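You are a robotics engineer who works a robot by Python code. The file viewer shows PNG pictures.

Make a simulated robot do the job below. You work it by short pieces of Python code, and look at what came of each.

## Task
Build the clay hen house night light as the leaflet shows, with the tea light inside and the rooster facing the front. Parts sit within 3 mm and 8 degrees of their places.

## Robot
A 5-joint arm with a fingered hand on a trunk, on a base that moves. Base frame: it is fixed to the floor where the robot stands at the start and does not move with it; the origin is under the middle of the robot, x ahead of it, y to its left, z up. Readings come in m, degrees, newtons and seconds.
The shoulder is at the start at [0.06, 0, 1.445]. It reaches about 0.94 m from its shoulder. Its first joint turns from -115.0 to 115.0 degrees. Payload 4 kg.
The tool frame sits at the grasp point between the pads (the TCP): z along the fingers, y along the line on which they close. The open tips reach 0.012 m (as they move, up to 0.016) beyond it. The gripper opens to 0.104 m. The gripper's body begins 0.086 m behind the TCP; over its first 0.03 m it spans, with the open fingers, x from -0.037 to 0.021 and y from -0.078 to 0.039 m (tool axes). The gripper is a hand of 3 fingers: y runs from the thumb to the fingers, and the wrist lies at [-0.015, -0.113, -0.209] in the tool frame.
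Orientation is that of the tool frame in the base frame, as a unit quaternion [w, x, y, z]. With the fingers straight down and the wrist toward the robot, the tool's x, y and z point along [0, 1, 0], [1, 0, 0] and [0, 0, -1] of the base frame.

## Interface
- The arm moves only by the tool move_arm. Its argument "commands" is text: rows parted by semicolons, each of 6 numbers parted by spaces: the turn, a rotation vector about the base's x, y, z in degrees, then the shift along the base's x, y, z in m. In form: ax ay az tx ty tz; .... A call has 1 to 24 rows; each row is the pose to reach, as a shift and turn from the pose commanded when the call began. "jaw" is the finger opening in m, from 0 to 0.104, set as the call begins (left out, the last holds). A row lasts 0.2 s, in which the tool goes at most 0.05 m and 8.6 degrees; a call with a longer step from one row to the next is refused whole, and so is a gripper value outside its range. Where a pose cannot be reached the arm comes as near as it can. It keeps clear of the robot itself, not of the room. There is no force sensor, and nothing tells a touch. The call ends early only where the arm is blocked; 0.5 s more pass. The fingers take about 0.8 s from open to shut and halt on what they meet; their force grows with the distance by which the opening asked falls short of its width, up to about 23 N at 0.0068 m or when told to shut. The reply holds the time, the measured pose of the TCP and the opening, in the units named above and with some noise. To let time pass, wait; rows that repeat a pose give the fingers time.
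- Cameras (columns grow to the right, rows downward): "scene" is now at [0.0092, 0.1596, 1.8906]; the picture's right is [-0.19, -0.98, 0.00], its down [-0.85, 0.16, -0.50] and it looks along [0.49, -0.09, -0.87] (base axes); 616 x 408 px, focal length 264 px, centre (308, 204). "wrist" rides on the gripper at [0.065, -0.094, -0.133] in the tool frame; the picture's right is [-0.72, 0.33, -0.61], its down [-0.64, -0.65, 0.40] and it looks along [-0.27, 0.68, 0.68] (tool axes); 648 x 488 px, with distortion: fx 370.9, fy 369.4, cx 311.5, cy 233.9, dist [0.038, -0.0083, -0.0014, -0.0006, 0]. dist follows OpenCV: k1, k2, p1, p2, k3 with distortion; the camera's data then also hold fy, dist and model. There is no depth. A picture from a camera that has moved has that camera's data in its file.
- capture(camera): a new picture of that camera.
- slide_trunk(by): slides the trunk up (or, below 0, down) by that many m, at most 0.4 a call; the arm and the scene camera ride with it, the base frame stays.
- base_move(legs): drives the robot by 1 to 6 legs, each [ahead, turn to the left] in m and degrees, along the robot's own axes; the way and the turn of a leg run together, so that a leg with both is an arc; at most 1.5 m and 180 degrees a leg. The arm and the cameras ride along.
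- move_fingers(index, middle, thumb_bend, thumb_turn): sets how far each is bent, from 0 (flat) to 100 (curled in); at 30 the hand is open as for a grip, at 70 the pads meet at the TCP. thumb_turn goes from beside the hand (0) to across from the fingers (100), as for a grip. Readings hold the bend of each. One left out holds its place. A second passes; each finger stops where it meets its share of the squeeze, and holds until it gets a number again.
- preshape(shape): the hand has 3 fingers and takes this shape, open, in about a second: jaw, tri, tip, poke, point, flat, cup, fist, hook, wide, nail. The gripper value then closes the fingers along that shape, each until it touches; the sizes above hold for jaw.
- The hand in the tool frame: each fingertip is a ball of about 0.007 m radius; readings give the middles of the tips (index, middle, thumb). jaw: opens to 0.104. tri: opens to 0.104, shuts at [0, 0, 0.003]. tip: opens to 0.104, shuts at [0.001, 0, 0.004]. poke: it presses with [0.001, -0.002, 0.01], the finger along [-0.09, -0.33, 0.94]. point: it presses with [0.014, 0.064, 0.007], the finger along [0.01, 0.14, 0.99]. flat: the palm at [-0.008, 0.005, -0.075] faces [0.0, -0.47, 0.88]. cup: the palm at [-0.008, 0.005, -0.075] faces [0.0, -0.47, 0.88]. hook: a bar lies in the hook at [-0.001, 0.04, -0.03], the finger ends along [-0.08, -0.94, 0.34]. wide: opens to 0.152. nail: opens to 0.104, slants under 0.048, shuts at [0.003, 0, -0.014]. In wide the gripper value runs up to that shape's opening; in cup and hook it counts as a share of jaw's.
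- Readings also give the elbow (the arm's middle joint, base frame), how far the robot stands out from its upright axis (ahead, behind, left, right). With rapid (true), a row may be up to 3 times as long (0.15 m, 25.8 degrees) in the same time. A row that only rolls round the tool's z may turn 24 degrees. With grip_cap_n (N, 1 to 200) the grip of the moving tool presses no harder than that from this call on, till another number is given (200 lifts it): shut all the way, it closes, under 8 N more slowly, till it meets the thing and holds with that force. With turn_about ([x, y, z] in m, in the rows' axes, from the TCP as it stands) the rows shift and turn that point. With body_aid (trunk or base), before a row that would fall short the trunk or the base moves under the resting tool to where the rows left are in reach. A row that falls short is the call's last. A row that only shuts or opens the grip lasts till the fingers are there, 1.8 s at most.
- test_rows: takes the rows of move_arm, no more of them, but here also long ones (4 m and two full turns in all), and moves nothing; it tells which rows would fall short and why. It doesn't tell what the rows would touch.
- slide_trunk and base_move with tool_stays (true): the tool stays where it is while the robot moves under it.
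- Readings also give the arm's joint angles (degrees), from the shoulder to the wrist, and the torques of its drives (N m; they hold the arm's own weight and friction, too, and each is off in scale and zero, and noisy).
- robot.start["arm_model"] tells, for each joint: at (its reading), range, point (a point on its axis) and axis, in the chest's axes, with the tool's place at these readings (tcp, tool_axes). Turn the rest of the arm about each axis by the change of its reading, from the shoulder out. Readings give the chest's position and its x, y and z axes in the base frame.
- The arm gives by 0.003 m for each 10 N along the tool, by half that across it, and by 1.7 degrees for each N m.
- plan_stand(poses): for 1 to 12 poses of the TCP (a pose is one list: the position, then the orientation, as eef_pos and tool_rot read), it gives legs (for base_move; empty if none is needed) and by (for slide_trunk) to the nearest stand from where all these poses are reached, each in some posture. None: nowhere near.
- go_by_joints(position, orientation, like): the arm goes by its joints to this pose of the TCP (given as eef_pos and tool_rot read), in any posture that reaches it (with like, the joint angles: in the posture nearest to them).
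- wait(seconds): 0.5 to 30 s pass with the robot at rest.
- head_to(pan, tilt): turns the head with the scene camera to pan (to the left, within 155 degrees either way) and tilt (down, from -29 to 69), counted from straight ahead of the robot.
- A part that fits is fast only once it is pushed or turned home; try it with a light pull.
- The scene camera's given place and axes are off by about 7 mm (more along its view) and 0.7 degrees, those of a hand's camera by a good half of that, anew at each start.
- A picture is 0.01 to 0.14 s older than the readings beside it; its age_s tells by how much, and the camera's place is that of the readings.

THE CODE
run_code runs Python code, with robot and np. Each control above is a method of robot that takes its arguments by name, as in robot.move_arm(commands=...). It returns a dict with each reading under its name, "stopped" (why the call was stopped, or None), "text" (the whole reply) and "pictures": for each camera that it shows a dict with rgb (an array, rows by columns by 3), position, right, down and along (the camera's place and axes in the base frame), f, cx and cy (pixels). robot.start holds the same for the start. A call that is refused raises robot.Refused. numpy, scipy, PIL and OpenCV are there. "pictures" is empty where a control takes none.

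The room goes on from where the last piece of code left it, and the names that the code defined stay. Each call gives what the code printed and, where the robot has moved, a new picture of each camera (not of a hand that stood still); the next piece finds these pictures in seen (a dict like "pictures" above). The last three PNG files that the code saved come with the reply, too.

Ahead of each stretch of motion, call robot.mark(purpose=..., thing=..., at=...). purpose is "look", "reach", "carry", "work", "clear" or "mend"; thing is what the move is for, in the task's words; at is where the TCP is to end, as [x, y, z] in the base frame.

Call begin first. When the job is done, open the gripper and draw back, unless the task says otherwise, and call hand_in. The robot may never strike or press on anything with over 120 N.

Request:
begin()

```text
The code runs in /workdir/runs/start0.
time_s: 0.0
eef_pos: [0.1764, -0.2502, 1.0182]
tool_rot: [0.0, 0.983, 0.186, 0.002]
width: 0.1039
shape: jaw
bend: [30.0, 30.0, 30.0, 97.0]
fingertips: [[0.006, 0.0582, 0.0031], [-0.0115, 0.059, 0.0044], [-0.001, -0.0592, 0.0017]]
joint angles: [68.4, 66.9, 0.0, 146.7, 0.0, -70.6, 0.3]
joint torques: [-0.09, -14.1, -0.1, 3.24, 0.07, -0.6, 0.15]
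elbow: [0.1835, -0.3056, 1.5446]
trunk travel left (down, up): [-0.958, 0.032]
robot x, y, heading: [0.0017, 0.0016, -0.3]
stands out: [0.286, 0.286, 0.326, 0.385]
chest position: [-0.0001, -0.0006, 1.4448]
chest axes: [[1.0, 0.0, 0.0], [0.0, 1.0, 0.0], [0.0, 0.0, 1.0]]
head pan, tilt: [-10.8, 60.2]
at 0 s; pictures: scene, wrist
```

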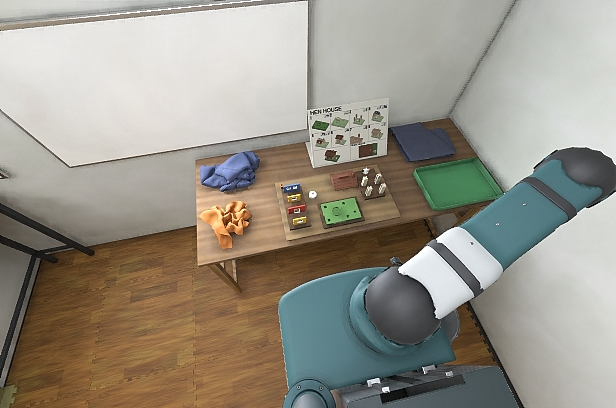

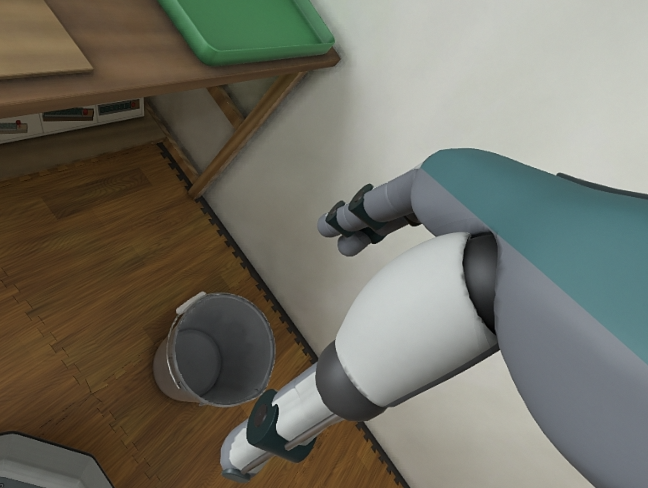

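```python
from PIL import Image
import json
s=robot.start
for k,v in s.items():
    if k not in('pictures','text'): print(k,v)
for c,p in s['pictures'].items():
    print(c,{k:v for k,v in p.items() if k!='rgb'})
im=Image.fromarray(s['pictures']['scene']['rgb'])
im.crop((260,90,420,250)).resize((1120,1120),Image.LANCZOS).save('a.png')
```

```text
stopped None
time_s 0.0
eef_pos [0.1764, -0.2502, 1.0182]
tool_rot [0.0, 0.983, 0.186, 0.002]
width 0.1039
shape jaw
bend [30.0, 30.0, 30.0, 97.0]
fingertips [[0.006, 0.0582, 0.0031], [-0.0115, 0.059, 0.0044], [-0.001, -0.0592, 0.0017]]
joint angles [68.4, 66.9, 0.0, 146.7, 0.0, -70.6, 0.3]
joint torques [-0.09, -14.1, -0.1, 3.24, 0.07, -0.6, 0.15]
elbow [0.1835, -0.3056, 1.5446]
trunk travel left (down, up) [-0.958, 0.032]
robot x, y, heading [0.0017, 0.0016, -0.3]
stands out [0.286, 0.286, 0.326, 0.385]
chest position [-0.0001, -0.0006, 1.4448]
chest axes [[1.0, 0.0, 0.0], [0.0, 1.0, 0.0], [0.0, 0.0, 1.0]]
head pan, tilt [-10.8, 60.2]
arm_model {'at': [68.36, 66.89, 0.0, 146.68, 0.0, -70.55, 0.33], 'range': [[-112.0, 112.0], [-18.0, 155.0], [0.0, 0.0], [2.0, 147.0], [0.0, 0.0], [-115.0, 115.0], [-172.0, 172.0]], 'point': [[0.06, 0.0001, -0.0999], [0.06, 0.0001, 0.0001], [0.0945, -0.087, 0.04], [0.1805, -0.3037, 0.0989], [0.1688, -0.2743, -0.0163], [0.1197, -0.1504, -0.2172], [0.1352, -0.1895, -0.2732]], 'axis': [[0.0, 0.0, -1.0], [0.9295, 0.3687, 0.0], [0.0, 0.0, 0.0], [0.9295, 0.3687, 0.0], [0.0, 0.0, 0.0], [0.9295, 0.3687, 0.0], [0.2218, -0.5593, -0.7988]], 'slides': [False, False, False, False, False, False, False], 'tcp': [0.1758, -0.2503, -0.4264], 'tool_axes': [[0.9312, 0.3645, 0.0034], [0.3645, -0.9312, -0.0002], [0.0031, 0.0015, -1.0]]}
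scene {'position': array([0.0092, 0.1596, 1.8906]), 'right': array([-0.1869, -0.9824,  0.    ]), 'down': array([-0.8525,  0.1623, -0.4969]), 'along': array([ 0.4882, -0.0929, -0.8678]), 'f': 263.6, 'cx': 308.0, 'cy': 204.0, 'age_s': 0.022}
wrist {'position': array([ 0.2007, -0.1391,  1.1511]), 'right': array([-0.5523, -0.5671,  0.611 ]), 'down': array([-0.8336,  0.3737, -0.4066]), 'along': array([ 0.0022, -0.734 , -0.6792]), 'f': 370.9, 'cx': 311.5, 'cy': 233.9, 'fy': 369.4, 'dist': array([ 0.038 , -0.0083, -0.0014, -0.0006,  0.    ]), 'model': 'radial', 'age_s': 0.045}
at 0 s; pictures: a.png
```

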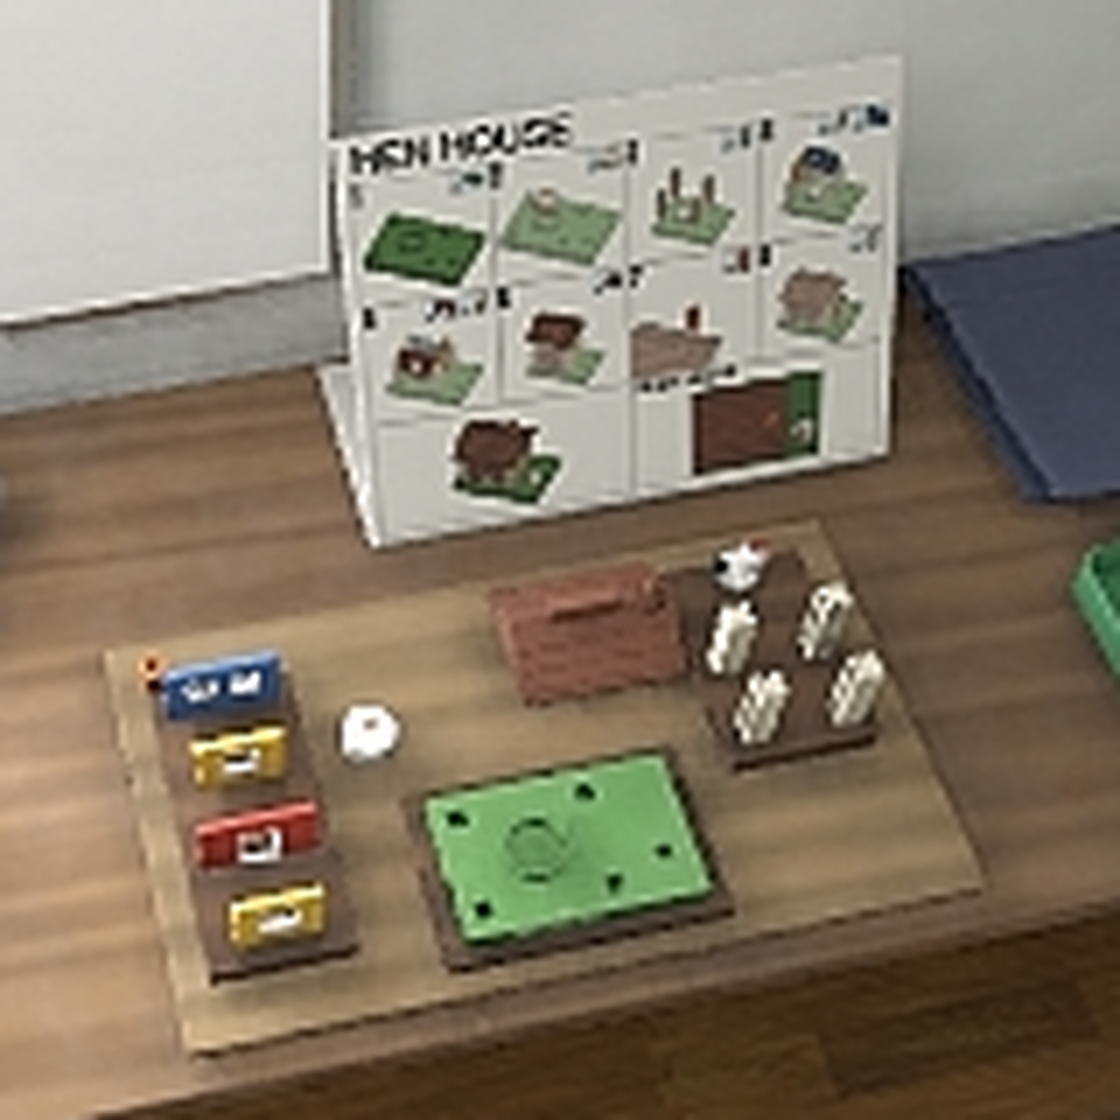

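```python
import cv2
from scipy.spatial.transform import Rotation as Rot
np.set_printoptions(precision=4,suppress=True,linewidth=150)
def ray(p,u,v):
    if 'dist' in p:
        K=np.array([[p['f'],0,p['cx']],[0,p['fy'],p['cy']],[0,0,1.]])
        x,y=cv2.undistortPoints(np.array([[[u,v]]],float),K,np.array(p['dist']))[0,0]
    else:
        x=(u-p['cx'])/p['f'];y=(v-p['cy'])/p['f']
    d=np.array(p['right'])*x+np.array(p['down'])*y+np.array(p['along'])
    return np.array(p['position']),d/np.linalg.norm(d)
def proj(p,X):
    X=np.atleast_2d(X)-np.array(p['position'])
    c=np.stack([X@p['right'],X@p['down'],X@p['along']],1)
    if 'dist' in p:
        K=np.array([[p['f'],0,p['cx']],[0,p['fy'],p['cy']],[0,0,1.]])
        return cv2.projectPoints(c,np.zeros(3),np.zeros(3),K,np.array(p['dist']))[0][:,0]
    return np.stack([p['cx']+p['f']*c[:,0]/c[:,2],p['cy']+p['f']*c[:,1]/c[:,2]],1)
def onz(p,u,v,z):
    o,d=ray(p,u,v);return o+d*(z-o[2])/d[2]
def tri(obs):
    A=np.zeros((3,3));b=np.zeros(3)
    R=[ray(*o) for o in obs]
    for o,d in R:
        M=np.eye(3)-np.outer(d,d);A+=M;b+=M@o
    X=np.linalg.solve(A,b)
    return X,[float(np.linalg.norm(np.cross(X-o,d))) for o,d in R]
def crop(p,box,sc,name,grid=0):
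    im=Image.fromarray(p['rgb'] if isinstance(p,dict) else p).crop(box)
    im=im.resize((im.width*sc,im.height*sc),Image.BICUBIC)
    if grid:
        from PIL import ImageDraw
        d=ImageDraw.Draw(im)
        for u in range((box[0]//grid+1)*grid,box[2],grid):
            x=(u-box[0]+.5)*sc; d.line([(x,0),(x,8)],fill=(255,0,255)); d.text((x+2,8),str(u),fill=(255,0,255))
        for v in range((box[1]//grid+1)*grid,box[3],grid):
            y=(v-box[1]+.5)*sc; d.line([(0,y),(8,y)],fill=(255,0,255)); d.text((10,y-5),str(v),fill=(255,0,255))
    im.save(name)
S0=s['pictures']['scene'];W0=s['pictures']['wrist']
X,e=tri([(S0,400,216.5),(W0,93,71)]);print(X,e)
z=X[2]
for n,(u,v) in dict(tFL=(198,264),tBL=(196,160),tBR=(450,119),bFL=(287,240),bBL=(275,183),bBR=(376,164),green=(341,211),tea=(313,195),roof=(344,181),leafL=(314,168),leafR=(387,155),rackL=(297,222),rackR=(375,198)).items():
    print(n,onz(S0,u,v,z))
```

```text
[ 0.4713 -0.3612  0.8118] [0.002773213841083275, 0.00277321384108314]
tFL [0.4185 0.5489 0.8118]
tBL [0.985  0.5684 0.8118]
tBR [ 1.0192 -0.8687  0.8118]
bFL [0.455  0.1683 0.8118]
bBL [0.7641 0.1819 0.8118]
bBR [ 0.7843 -0.3454  0.8118]
green [ 0.5506 -0.0995  0.8118]
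tea [0.6606 0.0112 0.8118]
roof [ 0.712  -0.1561  0.8118]
leafL [ 0.8189 -0.0257  0.8118]
leafR [ 0.8309 -0.4212  0.8118]
rackL [0.533  0.1108 0.8118]
rackR [ 0.5887 -0.2766  0.8118]
at 0 s; pictures: none, as the robot has not moved
```

```python
from scipy.optimize import least_squares
AM=s['arm_model']
JI=[0,1,3,5,6]
Q0=np.array(AM['at'])[JI]; PT=np.array(AM['point'])[JI]; AX=np.array(AM['axis'])[JI]; AX/=np.linalg.norm(AX,axis=1)[:,None]
RNG=np.array(AM['range'])[JI]
R0=Rot.from_matrix(np.array(AM['tool_axes']).T).as_matrix(); P0=np.array(AM['tcp'])
def fk(q,full=False):
    R=np.eye(3);t=np.zeros(3);pts=[]
    for i in range(5):
        pts.append(R@PT[i]+t)
        Ri=Rot.from_rotvec(AX[i]*np.radians(q[i]-Q0[i])).as_matrix()
        t=t+R@(PT[i]-Ri@PT[i]);R=R@Ri
    return (R@P0+t,R@R0,pts) if full else (R@P0+t,R@R0)
def q2R(q): return Rot.from_quat([q[1],q[2],q[3],q[0]]).as_matrix()
def R2q(R):
    q=Rot.from_matrix(R).as_quat();return [float(q[3]),float(q[0]),float(q[1]),float(q[2])]
WR=R0.T@(PT[3]-P0); RA=R0.T@AX[4]
print(WR,RA,np.linalg.norm(PT[2]-PT[1]),np.linalg.norm(PT[3]-PT[2]))
def avg(cam,n=6):
    ps=[robot.capture(camera=cam)['pictures'][cam] for i in range(n)]
    p=dict(ps[-1]);p['rgb']=np.mean([q['rgb'].astype(float) for q in ps],0).round().astype(np.uint8)
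    for k in('position','right','down','along'): p[k]=np.mean([q[k] for q in ps],0)
    return p,ps
S0a,ps=avg('scene',8)
print([ (q['position'],q['along']) for q in ps[:4]])
print(np.std([q['rgb'].astype(float) for q in ps],0).mean())
crop(S0a,(265,150,410,250),8,'a.png',10)
crop(S0a,(300,92,395,172),12,'b.png',10)
crop(S0a,(0,0,616,408),2,'c.png',50)
```

```text
[-0.0151 -0.1135 -0.2092] [-0.0001  0.6018  0.7986] 0.3414324677004224 0.3565343461715856
[(array([0.0092, 0.1596, 1.8906]), array([ 0.4882, -0.0929, -0.8678])), (array([0.0092, 0.1596, 1.8906]), array([ 0.4882, -0.0929, -0.8678])), (array([0.0092, 0.1596, 1.8906]), array([ 0.4882, -0.0929, -0.8678])), (array([0.0092, 0.1596, 1.8906]), array([ 0.4882, -0.0929, -0.8678]))]
0.693629221815941
at 0 s; pictures: a.png, b.png, c.png
```

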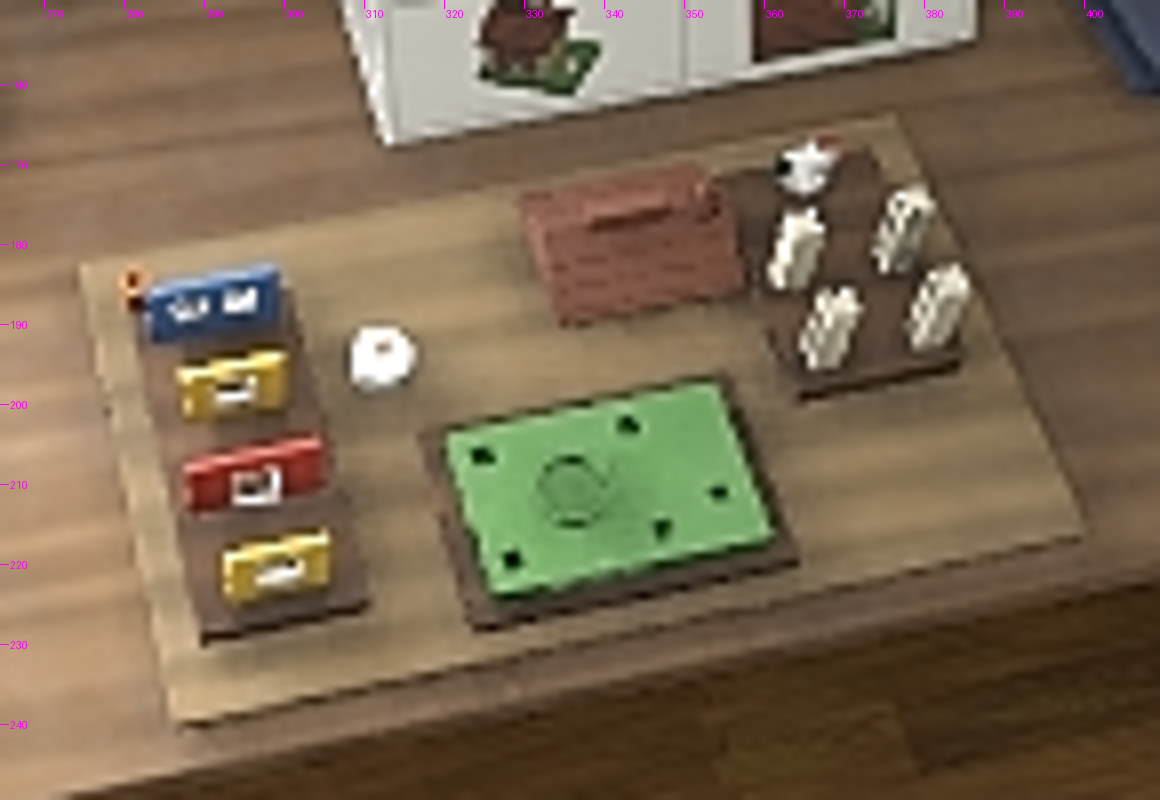

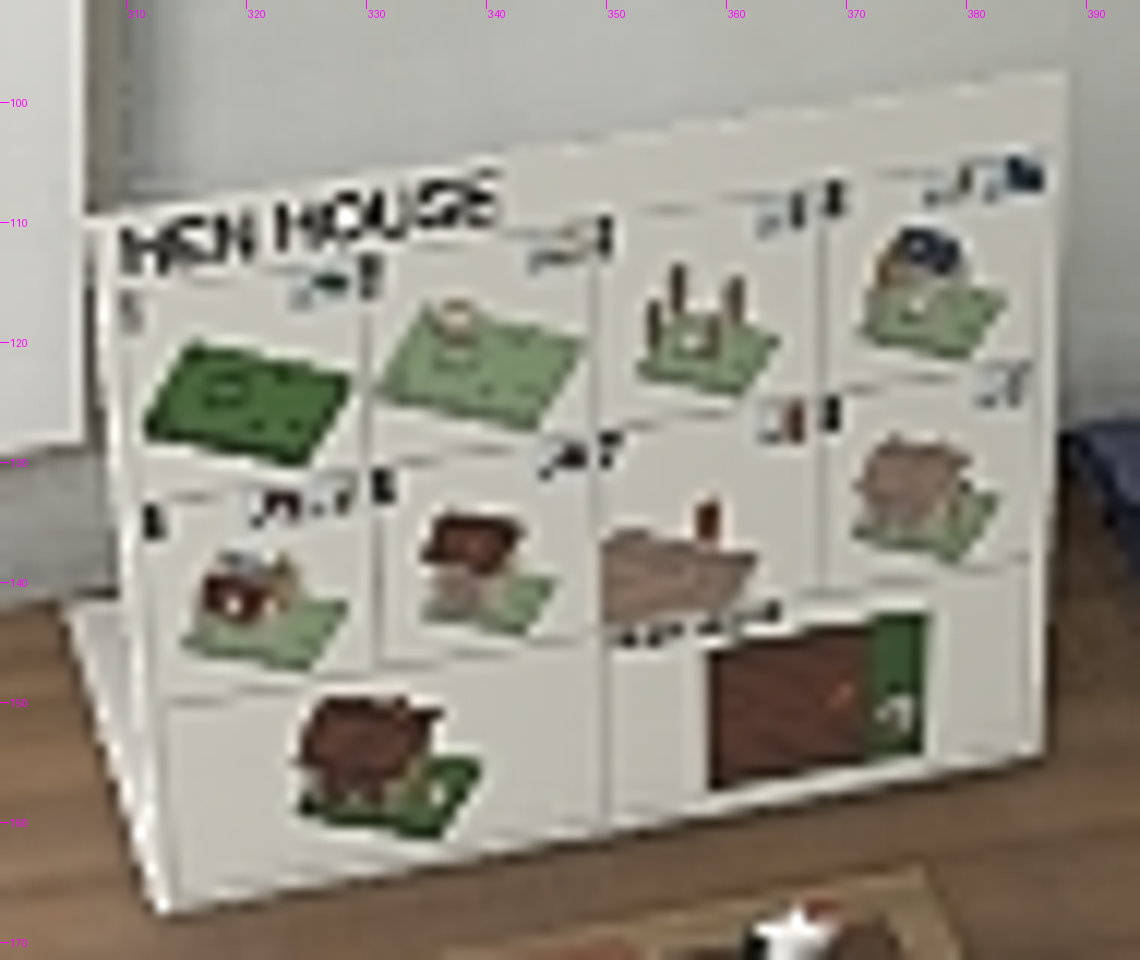

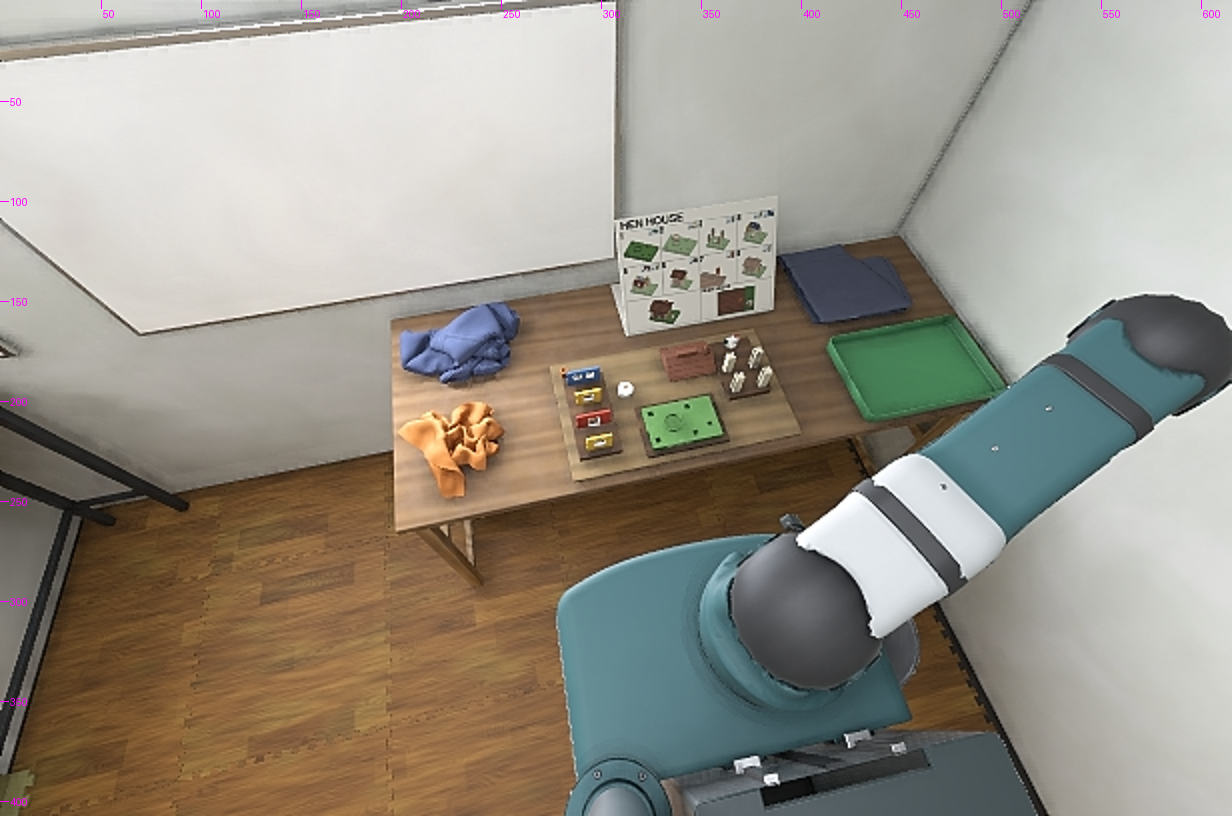

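```python
CAMP=np.array([0.065,-0.094,-0.133])
Rt=q2R(s['tool_rot']);
CAMR=Rt.T@np.stack([W0['right'],W0['down'],W0['along']],1); CAMP=Rt.T@(W0['position']-np.array(s['eef_pos']))
print(CAMP,CAMR)
def camat(P,R):
    C=R@CAMR
    return dict(position=P+R@CAMP,right=C[:,0],down=C[:,1],along=C[:,2],f=W0['f'],fy=W0['fy'],cx=W0['cx'],cy=W0['cy'],dist=W0['dist'])
class St: pass
st=St()
def upd(r):
    st.r=r;st.P=np.array(r['eef_pos']);st.R=q2R(r['tool_rot']);st.q=np.array(r['joint angles'])[JI]
    st.C=np.array(r['chest position']);st.CR=np.array(r['chest axes']).T;st.base=np.array(r['robot x, y, heading'])
upd(s)
def Rz(a): return Rot.from_euler('z',a,degrees=True).as_matrix()
def Ry(a): return Rot.from_euler('y',a,degrees=True).as_matrix()
def Rx(a): return Rot.from_euler('x',a,degrees=True).as_matrix()
RD=np.array([[0,1,0],[1,0,0],[0,0,-1.]]).T
def armR(az,pitch,roll):
    # az: bearing of arm plane; pitch: fingers forward of straight down; roll about roll axis
    return Rz(az)@Ry(-pitch)@RD@Rot.from_rotvec(RA*np.radians(roll)).as_matrix()
def sh(): return st.C+st.CR@np.array([0.06,0,0])
def pose(P,pitch=0,roll=0,S=None):
    S=sh() if S is None else S
    P=np.array(P,float);az=np.degrees(np.arctan2(*(P-S)[[1,0]]))
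    for i in range(30):
        R=armR(az,pitch,roll);W=P+R@WR;az=np.degrees(np.arctan2(*(W-S)[[1,0]]))
    return P,armR(az,pitch,roll)
def ik(P,R,q0=None,C=None,CR=None):
    C=st.C if C is None else C;CR=st.CR if CR is None else CR
    p=CR.T@(P-C);r=CR.T@R
    def f(q):
        a,b=fk(q);return np.r_[(a-p)*1000,np.degrees(Rot.from_matrix(b@r.T).as_rotvec())]
    o=least_squares(f,np.clip(st.q if q0 is None else q0,RNG[:,0]+.1,RNG[:,1]-.1),bounds=(RNG[:,0],RNG[:,1]))
    return o.x,o.fun
from PIL import ImageDraw
KP=dict(board=[[.455,.168,.81],[.764,.182,.81],[.784,-.345,.81],[.471,-.361,.81]],
 leaf=[[.82,-.025,.81],[.83,-.42,.81],[.93,-.42,1.07],[.92,-.025,1.07]],
 green=[onz(S0,*u,.83) for u in[(320,203.5),(354,197),(361,216),(326,224)]],
 rackL=[onz(S0,*u,.83) for u in[(282,188),(299,185),(310,224),(290,228)]],
 rackR=[onz(S0,*u,.83) for u in[(355,172),(372,168),(384,194),(364,198)]],
 roof=[onz(S0,*u,.82) for u in[(330,174),(353,170),(357,186),(335,190)]])
def sim(P,R):
    im=Image.fromarray(W0['rgb']).point(lambda v:v//2);d=ImageDraw.Draw(im);c=camat(P,R)
    for k,v in KP.items():
        uv=proj(c,np.array(v));d.polygon([tuple(x) for x in uv],outline=(255,255,0));d.text(tuple(uv.mean(0)),k)
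    return im
def sheet(ims,name,nc=2):
    w,h=ims[0].size;o=Image.new('RGB',(w*nc,h*((len(ims)+nc-1)//nc)))
    for i,m in enumerate(ims):o.paste(m,(w*(i%nc),h*(i//nc)))
    o.save(name)
c=[([.42,-.3,1.0],0,0),([.55,-.28,.98],10,0),([.68,-.28,.98],20,0),([.68,-.25,.98],20,-30),([.68,-.25,.98],20,30),([.7,-.3,.98],35,0)]
for a in c: print(ik(*pose(*a)))
sheet([sim(*pose(*a)) for a in c],'a.png')
for u,v in[(306.5,109.3),(388,97.7)]:
    o,d=ray(S0,u,v)
    for x in(.85,.9,.95):print(o+d*(x-o[0])/d[0])
```

```text
[ 0.0637 -0.0944 -0.1327] [[-0.7189 -0.641  -0.2688]
 [ 0.3266 -0.6527  0.6836]
 [-0.6136  0.4036  0.6787]]
(array([ 41.596 ,  63.2814, 117.1599, -37.4343,  -0.0025]), array([ 0.0002,  0.0003,  0.    , -0.0032,  0.0028, -0.003 ]))
(array([ 31.227 ,  72.1269, 100.6959, -39.8157,  -0.0013]), array([ 0.0002,  0.0004,  0.    , -0.0037,  0.0023, -0.0043]))
(array([ 25.5323,  81.8248,  77.4339, -36.2516,   0.0004]), array([ 0.0002,  0.0004,  0.    , -0.0032,  0.0016, -0.0051]))
(array([ 21.5287,  80.628 ,  80.3726, -37.9935, -30.0021]), array([ 0.0002,  0.0006,  0.    , -0.0053,  0.0021, -0.0079]))
(array([ 24.5437,  82.0583,  80.5776, -39.6289,  30.0027]), array([ 0.0001,  0.0002, -0.    , -0.0016,  0.0007, -0.0025]))
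(array([ 26.2965,  89.9533,  70.4506, -52.3968,   0.0023]), array([ 0.0002,  0.0005, -0.    , -0.0022,  0.0011, -0.0064]))
[0.85   0.0057 1.1621]
[ 0.9    -0.0035  1.1188]
[ 0.95   -0.0126  1.0754]
[ 0.85   -0.3355  1.1668]
[ 0.9    -0.3649  1.1237]
[ 0.95   -0.3944  1.0807]
at 0 s; pictures: a.png
```

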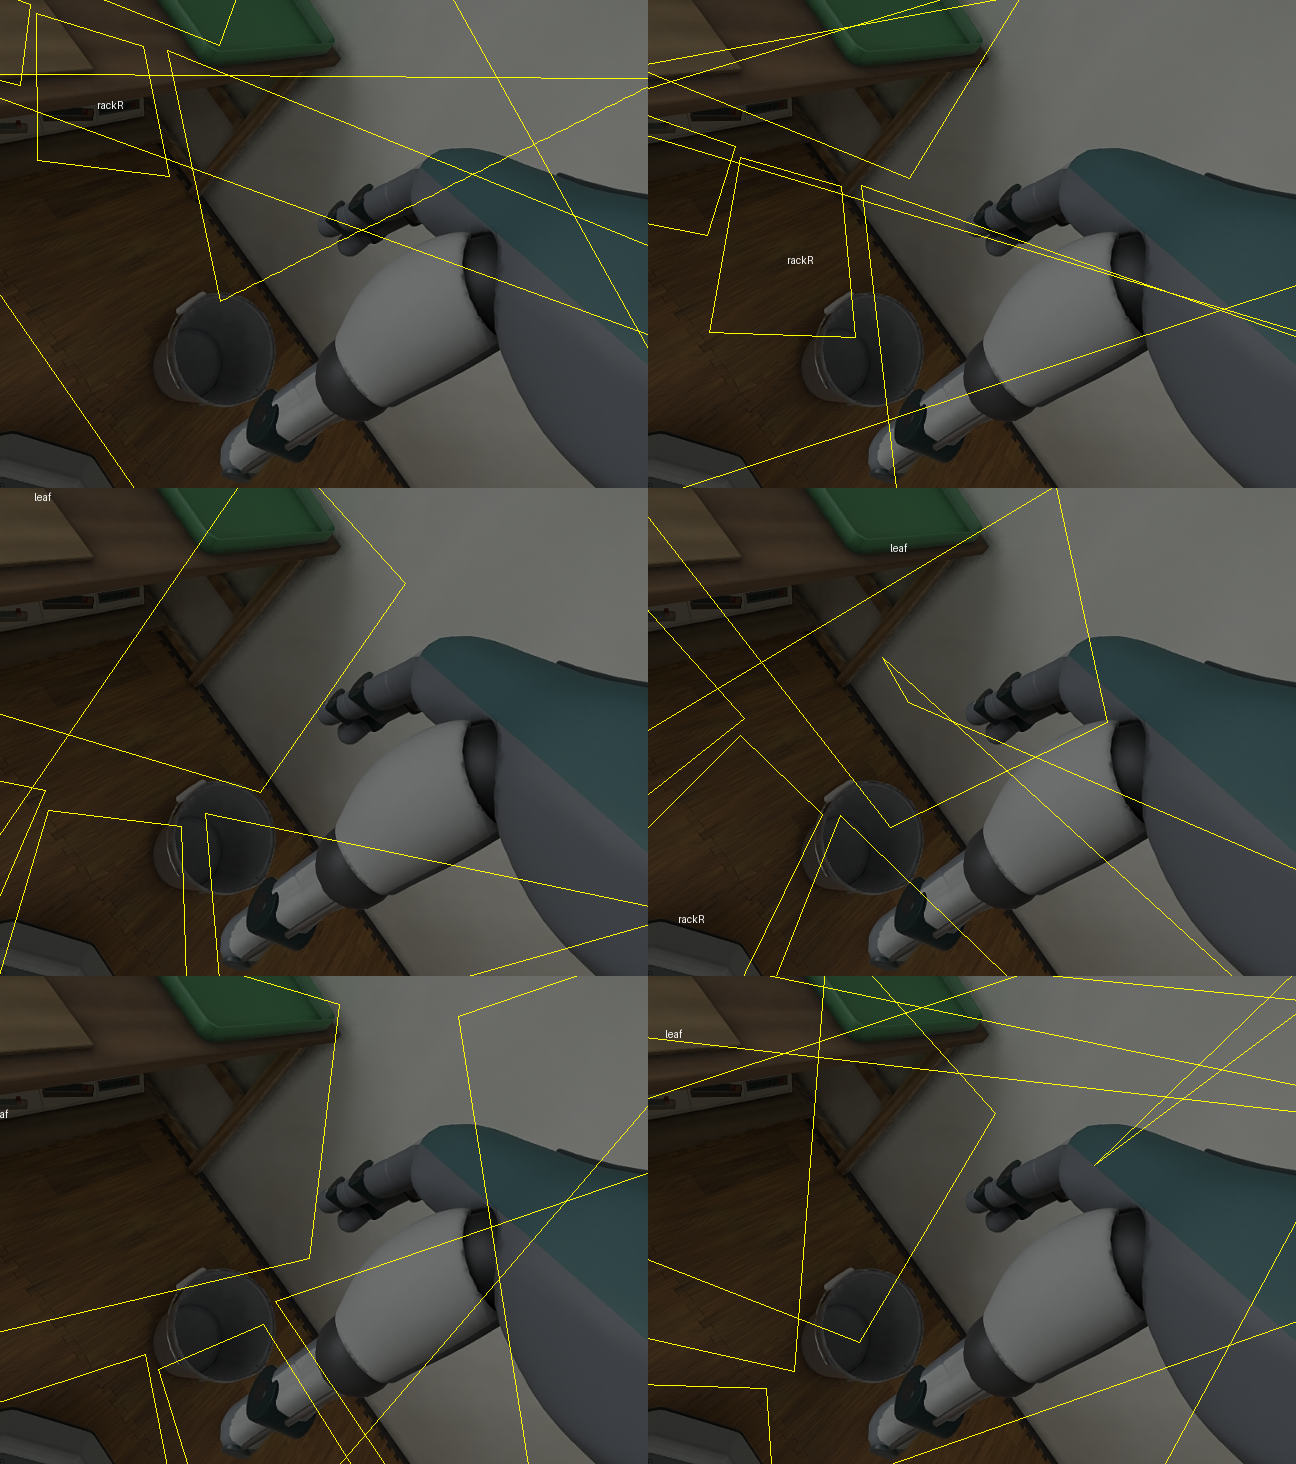

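```python
mask=np.zeros((488,648),np.uint8)
cv2.fillPoly(mask,[np.array([(315,225),(365,183),(420,165),(450,147),(560,172),(648,195),(648,488),(595,488),(520,410),(497,350),(385,410),(340,425),(300,462),(240,482),(218,470),(250,410),(315,365),(345,300),(385,262),(340,258)])],1)
free=np.pad(1-mask,1);DT=cv2.distanceTransform(free,cv2.DIST_L2,3)[1:-1,1:-1]
def vis(c,X,m=8):
    X=np.atleast_2d(X);uv=proj(c,X);dd=(X-c['position']);z=dd@c['along'];ok=z/np.linalg.norm(dd,axis=1)>.6
    out=[]
    for (u,v),o in zip(uv,ok):
        out.append(bool(o and 0<=u<647 and 0<=v<487 and DT[int(v),int(u)]>m))
    return np.array(out)
L=np.array([[.82+.1*b,-.03-.37*a,.81+.27*b] for a in np.linspace(0,1,7) for b in np.linspace(.03,.9,5)])
res=[]
for x in(.55,.6,.65,.7):
 for y in(-.3,-.25,-.2,-.15,-.1):
  for z in(.95,1.0):
   for pt in(0,10,20,30):
    for ro in(-30,-15,0,15,30):
     c=camat(*pose([x,y,z],pt,ro));v=vis(c,L)
     res.append((v.mean(),-np.linalg.norm(L-c['position'],axis=1).mean(),x,y,z,pt,ro))
res.sort(reverse=True)
for r in res[:12]:print(np.round(r,3))
G=np.vstack([KP['green'],KP['rackR'],KP['roof']]);G=np.vstack([G,np.array(KP['rackR'])+[0,0,.08]])
res=[]
for x in(.4,.45,.5,.55):
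 for y in(-.3,-.25,-.2,-.15,-.1):
  for z in(.95,1.0,1.05):
   for pt in(-20,-10,0,10):
    for ro in(-30,-15,0,15,30):
     c=camat(*pose([x,y,z],pt,ro));v=vis(c,G)
     res.append((v.mean(),-np.linalg.norm(G-c['position'],axis=1).mean(),x,y,z,pt,ro))
res.sort(reverse=True)
for r in res[:12]:print(np.round(r,3))
```

```text
[ 0.914 -0.464  0.6   -0.15   1.    30.    30.   ]
[ 0.914 -0.506  0.55  -0.15   1.    30.    15.   ]
[ 0.857 -0.456  0.6   -0.15   1.    20.    30.   ]
[ 0.857 -0.466  0.6   -0.15   1.    30.    15.   ]
[ 0.857 -0.468  0.6   -0.15   1.    30.     0.   ]
[ 0.857 -0.494  0.55  -0.15   0.95  30.    15.   ]
[ 0.857 -0.495  0.55  -0.15   1.    20.    30.   ]
[ 0.857 -0.509  0.55  -0.15   1.    30.     0.   ]
[  0.857  -0.512   0.55   -0.15    1.     30.    -15.   ]
[ 0.857 -0.516  0.55  -0.1    1.    20.    30.   ]
[ 0.857 -0.525  0.55  -0.1    1.    30.    30.   ]
[ 0.829 -0.418  0.65  -0.15   1.    20.    30.   ]
[  1.     -0.455   0.45   -0.15    1.05  -10.     30.   ]
[ 1.    -0.472  0.4   -0.1    1.     0.    30.   ]
[  1.     -0.481   0.4    -0.15    1.05  -10.     15.   ]
[  1.     -0.496   0.4    -0.1     1.05  -10.     30.   ]
[ 1.    -0.516  0.4   -0.1    1.05  10.     0.   ]
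[  0.938  -0.416   0.45   -0.15    1.    -10.     30.   ]
[  0.938  -0.417   0.5    -0.2     1.05  -20.     30.   ]
[  0.938  -0.434   0.45   -0.1     1.    -10.     30.   ]
[  0.938  -0.436   0.5    -0.15    1.05   10.    -30.   ]
[ 0.938 -0.44   0.4   -0.1    0.95   0.    30.   ]
[  0.938  -0.449   0.45   -0.15    1.05  -20.     15.   ]
[ 0.938 -0.451  0.4   -0.1    0.95  10.    30.   ]
at 0 s; pictures: none, as the robot has not moved
```

```python
from scipy.spatial.transform import Slerp
st.cP=st.P.copy();st.cR=st.R.copy()
LOG={}
def params(P,R,S=None):
    S=sh() if S is None else S
    W=P+R@WR;az=np.degrees(np.arctan2(*(W-S)[[1,0]]))
    a=Rz(-az)@R@RA
    pitch=np.degrees(np.arctan2(a[0],-a[2]))-np.degrees(np.arctan2(RA[1],RA[2]))
    rv=Rot.from_matrix(armR(az,pitch,0).T@R).as_rotvec()
    return pitch,np.degrees(rv@RA),np.degrees(np.arcsin(a[1])),az
def rows_of(poses):
    return '; '.join(' '.join('%.5f'%x for x in np.r_[np.degrees(Rot.from_matrix(R@st.cR.T).as_rotvec()),P-st.cP]) for P,R in poses)
def resample(dense,step=.04,ang=7,ease=True):
    d=[0]
    for (a,A),(b,B) in zip(dense[:-1],dense[1:]):
        d.append(d[-1]+max(np.linalg.norm(a-b)/step,np.degrees(Rot.from_matrix(A@B.T).magnitude())/ang,1e-9))
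    d=np.array(d);T=d[-1]
    n=max(1,int(np.ceil(T-1e-6)))
    if ease and T>2:
        n=int(np.ceil(T+1));w=np.ones(n);w[0]=w[-1]=.5;t=np.cumsum(w)/w.sum()*T
    else: t=np.arange(1,n+1)/n*T
    t=np.minimum(t,T)
    Ps=np.array([p for p,_ in dense]);sl=Slerp(d,Rot.from_matrix([r for _,r in dense]))
    return [(np.array([np.interp(x,d,Ps[:,k]) for k in range(3)]),sl(x).as_matrix()) for x in t]
def path(wps,step=.04,ang=7,start=None,smooth=.03):
    # wps: (P,pitch,roll); on the arm's own 5-axis manifold, corners rounded
    P0_,R0_=(st.cP,st.cR) if start is None else start
    pt,ro,_,_=params(P0_,R0_)
    V=np.array([np.r_[P0_,pt,ro]]+[np.r_[w[0],w[1],w[2]] for w in wps])
    sc=np.array([1,1,1,.004,.004])
    pts=[V[0]]
    for i in range(1,len(V)-1):
        a,b,c=V[i-1],V[i],V[i+1];la=np.linalg.norm((a-b)*sc);lc=np.linalg.norm((c-b)*sc)
        p=b+(a-b)*min(.45,smooth/max(la,1e-9));q=b+(c-b)*min(.45,smooth/max(lc,1e-9))
        pts+= [(1-t)**2*p+2*t*(1-t)*b+t*t*q for t in np.linspace(0,1,7)]
    pts.append(V[-1]);D=[pts[0]]
    for a,b in zip(pts[:-1],pts[1:]):
        n=max(1,int(np.linalg.norm((a-b)*sc)/.005));D+=[a+(b-a)*t for t in np.arange(1,n+1)/n]
    return resample([pose(v[:3],v[3],v[4]) for v in D],step,ang)
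def run(poses,quiet=False,**kw):
    for i in range(0,len(poses),24):
        ch=poses[i:i+24]
        r=robot.move_arm(commands=rows_of(ch),**kw);kw.pop('jaw',None)
        upd(r);st.cP,st.cR=ch[-1][0].copy(),ch[-1][1].copy()
        if r['stopped'] : print('STOPPED',r['stopped'],r['text']);break
    if not quiet: rep()
    return r
def rep():
    print('t',st.r['time_s'],'P',st.P,'err mm',(st.P-st.cP)*1000,'rot',np.degrees(Rot.from_matrix(st.R@st.cR.T).as_rotvec()).round(2),'w',st.r['width'],'q',st.q,'chest',st.C[2])
def shot(name,cam='wrist',n=4):
    p,_=avg(cam,n);LOG[name]=p;p['P']=st.P.copy();p['R']=st.R.copy();p['cP']=st.cP.copy();p['cR']=st.cR.copy();p['q']=st.q.copy();return p
print(params(st.P,st.R))
pp=path([([.43,-.15,1.03],-5,15)])
print(robot.test_rows(commands=rows_of(pp))['text'])
robot.mark(purpose='look',thing='base plate, posts and roof',at=[.43,-.15,1.03])
r=run(pp);print(r['text'])
p=shot('w1');crop(p,(0,0,648,488),2,'a.png',50)
```

```text
(np.float64(0.04302623830908203), np.float64(0.5101022414930486), np.float64(-0.10608001622470577), np.float64(-68.101427373883))
every row is in reach
fingertips at the last pose, as now bent (base frame): [[0.479, -0.18, 1.022], [0.469, -0.194, 1.019], [0.383, -0.114, 1.034]]
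t 2.1 P [ 0.4305 -0.1518  1.0304] err mm [ 0.5 -1.8  0.4] rot [-0.02  0.3  -0.04] w 0.1039 q [ 25.5  56.  130.3 -38.   14.9] chest 1.4448
time_s: 2.1
eef_pos: [0.4305, -0.1518, 1.0304]
tool_rot: [-0.077, 0.895, 0.438, 0.037]
width: 0.1039
shape: jaw
bend: [30.0, 30.0, 30.0, 97.0]
fingertips: [[0.006, 0.0582, 0.0031], [-0.0115, 0.059, 0.0044], [-0.001, -0.0592, 0.0017]]
joint angles: [25.5, 56.0, 0.0, 130.3, 0.0, -38.0, 14.9]
joint torques: [-0.99, -16.25, -0.15, 0.3, 0.06, -0.65, 0.2]
elbow: [0.334, -0.1308, 1.6062]
joints allow a turn about the tool's z of: [0.0, 0.0]
trunk travel left (down, up): [-0.958, 0.032]
robot x, y, heading: [0.0017, 0.0016, -0.3]
stands out: [0.492, 0.286, 0.326, 0.326]
chest position: [-0.0001, -0.0006, 1.4448]
chest axes: [[1.0, 0.0, 0.0], [0.0, 1.0, 0.0001], [0.0, -0.0001, 1.0]]
head pan, tilt: [-10.8, 60.2]
at 2 s; pictures: scene, wrist, a.png
```

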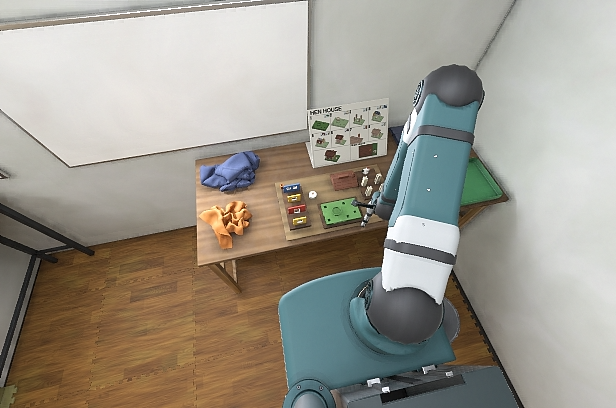

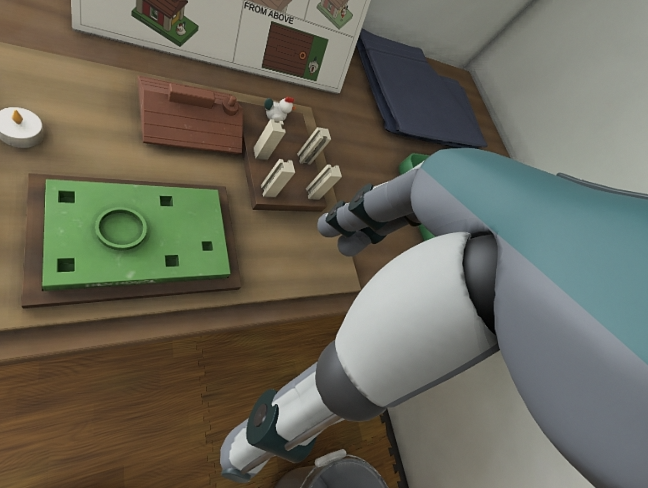

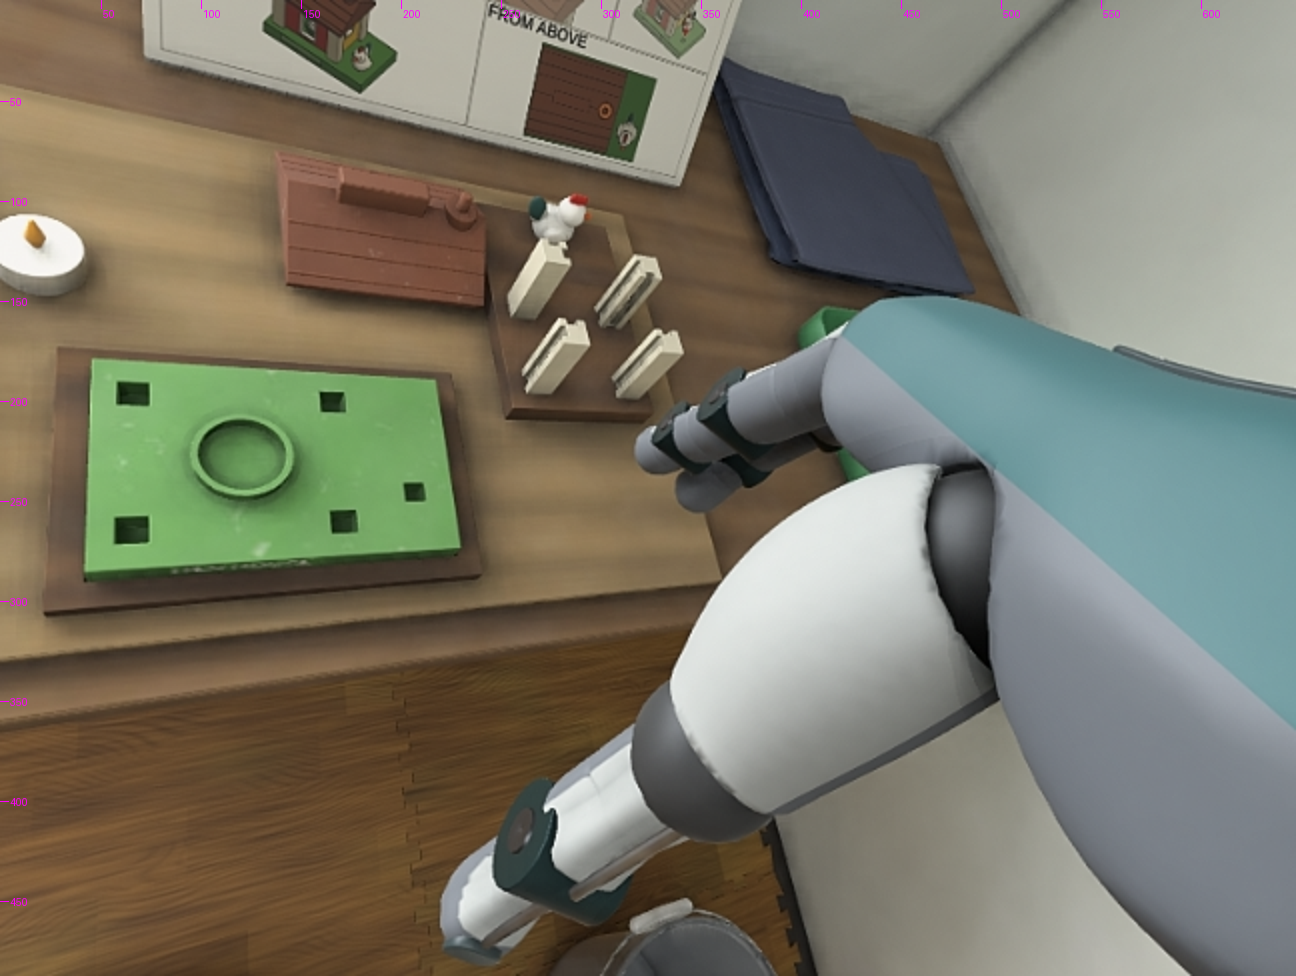

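```python
crop(LOG['w1'],(235,85,355,215),9,'b.png',10)
pp=path([([.63,-.15,1.0],25,22)])
print(robot.test_rows(commands=rows_of(pp))['text'])
robot.mark(purpose='look',thing='leaflet',at=[.63,-.15,1.0])
r=run(pp)
p=shot('w2',n=8);crop(p,(0,0,648,488),2,'a.png',50)
```

```text
every row is in reach
fingertips at the last pose, as now bent (base frame): [[0.677, -0.177, 1.021], [0.671, -0.191, 1.015], [0.586, -0.118, 0.977]]
t 4.0 P [ 0.6303 -0.1498  1.0006] err mm [0.3 0.2 0.6] rot [0.12 0.3  0.01] w 0.1036 q [ 17.4  76.6 100.4 -58.7  22. ] chest 1.4448
at 4 s; pictures: scene, wrist, b.png, a.png
```

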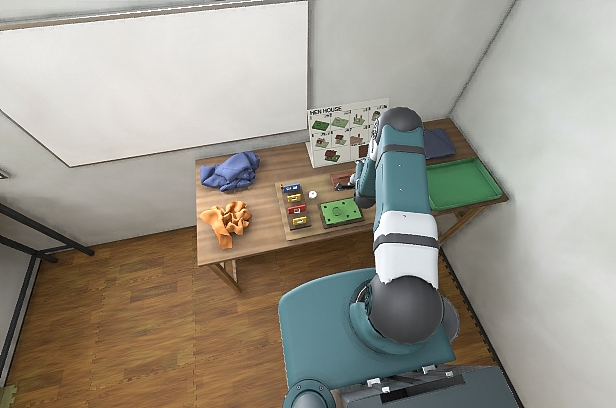

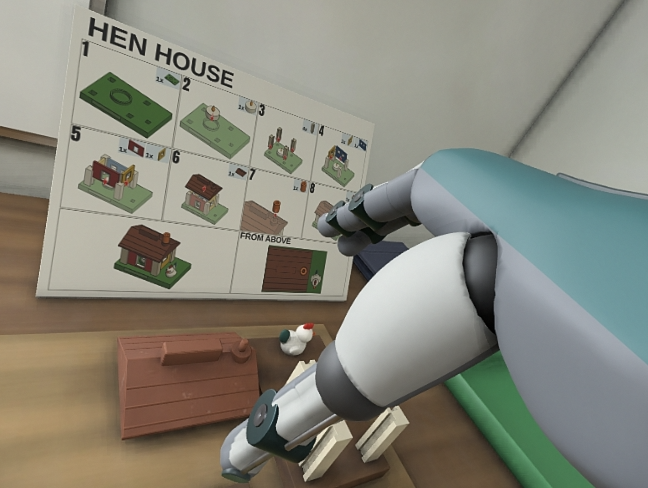

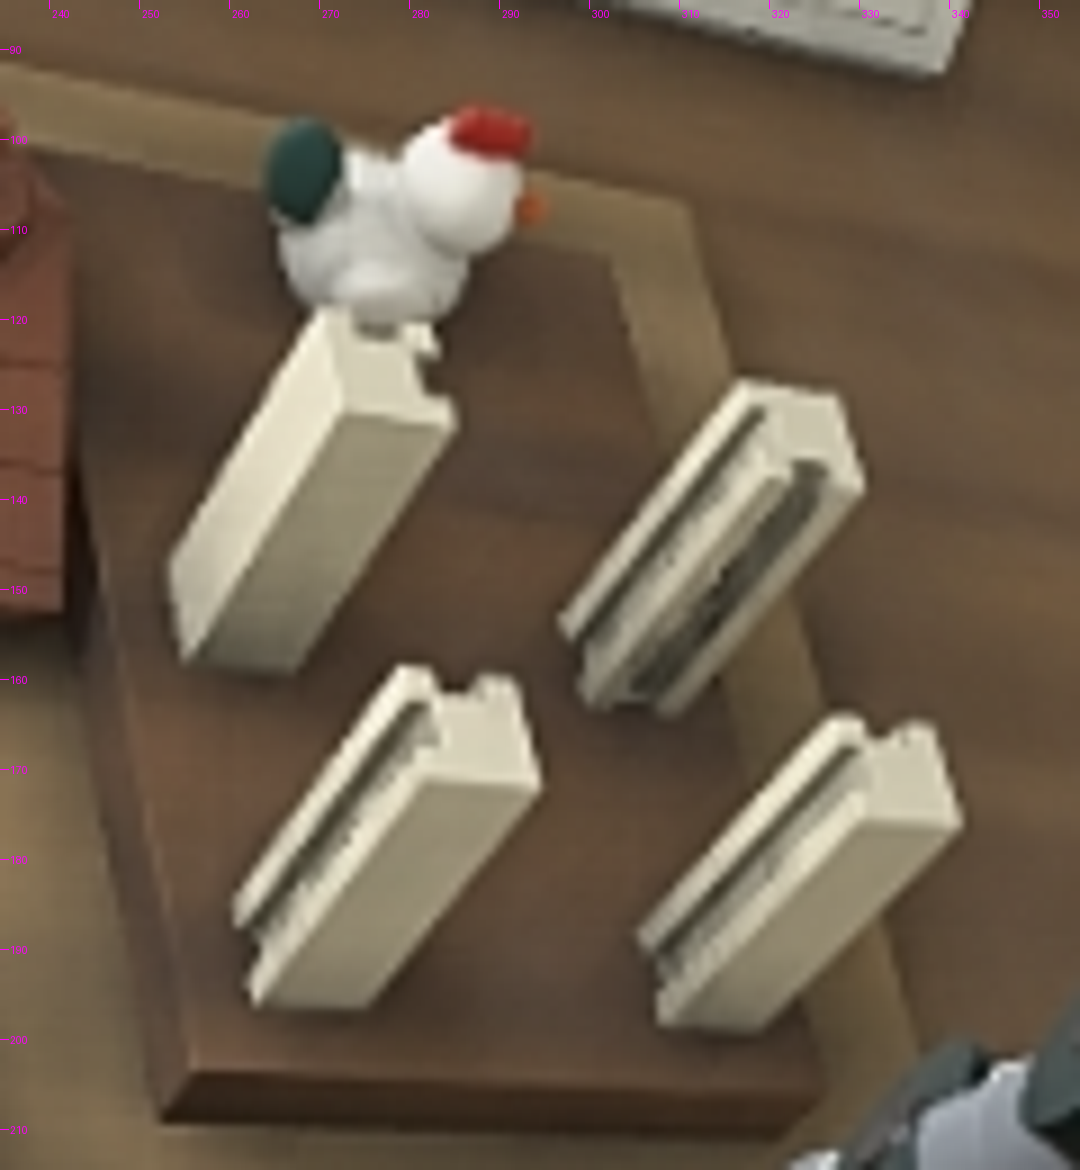

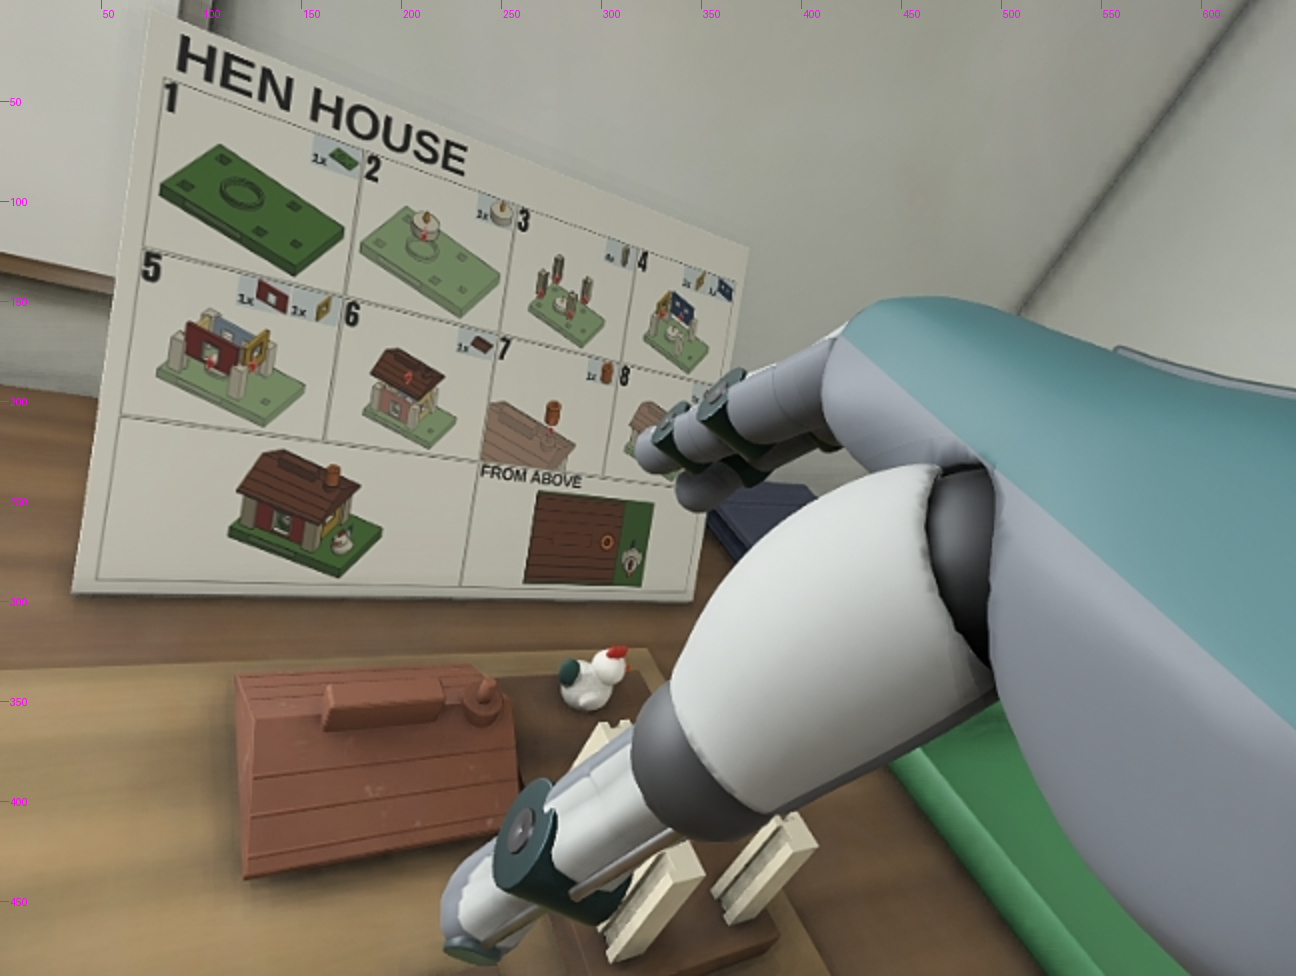

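```python
def undist(p,uv):
    K=np.array([[p['f'],0,p['cx']],[0,p['fy'],p['cy']],[0,0,1.]])
    return cv2.undistortPoints(np.array(uv,float)[:,None],K,np.array(p['dist']))[:,0]
p=LOG['w2']
cs=undist(p,[(76,7),(374.5,123),(346,300),(36,297)])
Wd,Hd=2000,1450
H=cv2.getPerspectiveTransform(np.float32([[0,0],[Wd,0],[Wd,Hd],[0,Hd]]),np.float32(cs))
g=np.stack(np.meshgrid(np.arange(Wd),np.arange(Hd)),-1).reshape(-1,1,2).astype(np.float64)
n=cv2.perspectiveTransform(g,H)[:,0]
K=np.array([[p['f'],0,p['cx']],[0,p['fy'],p['cy']],[0,0,1.]])
uv=cv2.projectPoints(np.c_[n,np.ones(len(n))],np.zeros(3),np.zeros(3),K,p['dist'])[0].reshape(Hd,Wd,2).astype(np.float32)
im=cv2.remap(p['rgb'],uv[...,0],uv[...,1],cv2.INTER_LANCZOS4)
im=np.clip((im/255.)**.8*300,0,255).astype(np.uint8)
Image.fromarray(im[100:1050,:1020]).save('a.png');Image.fromarray(im[100:1050,980:]).save('b.png');Image.fromarray(im[950:,150:1900]).save('c.png')
```

```text
at 4 s; pictures: a.png, b.png, c.png
```

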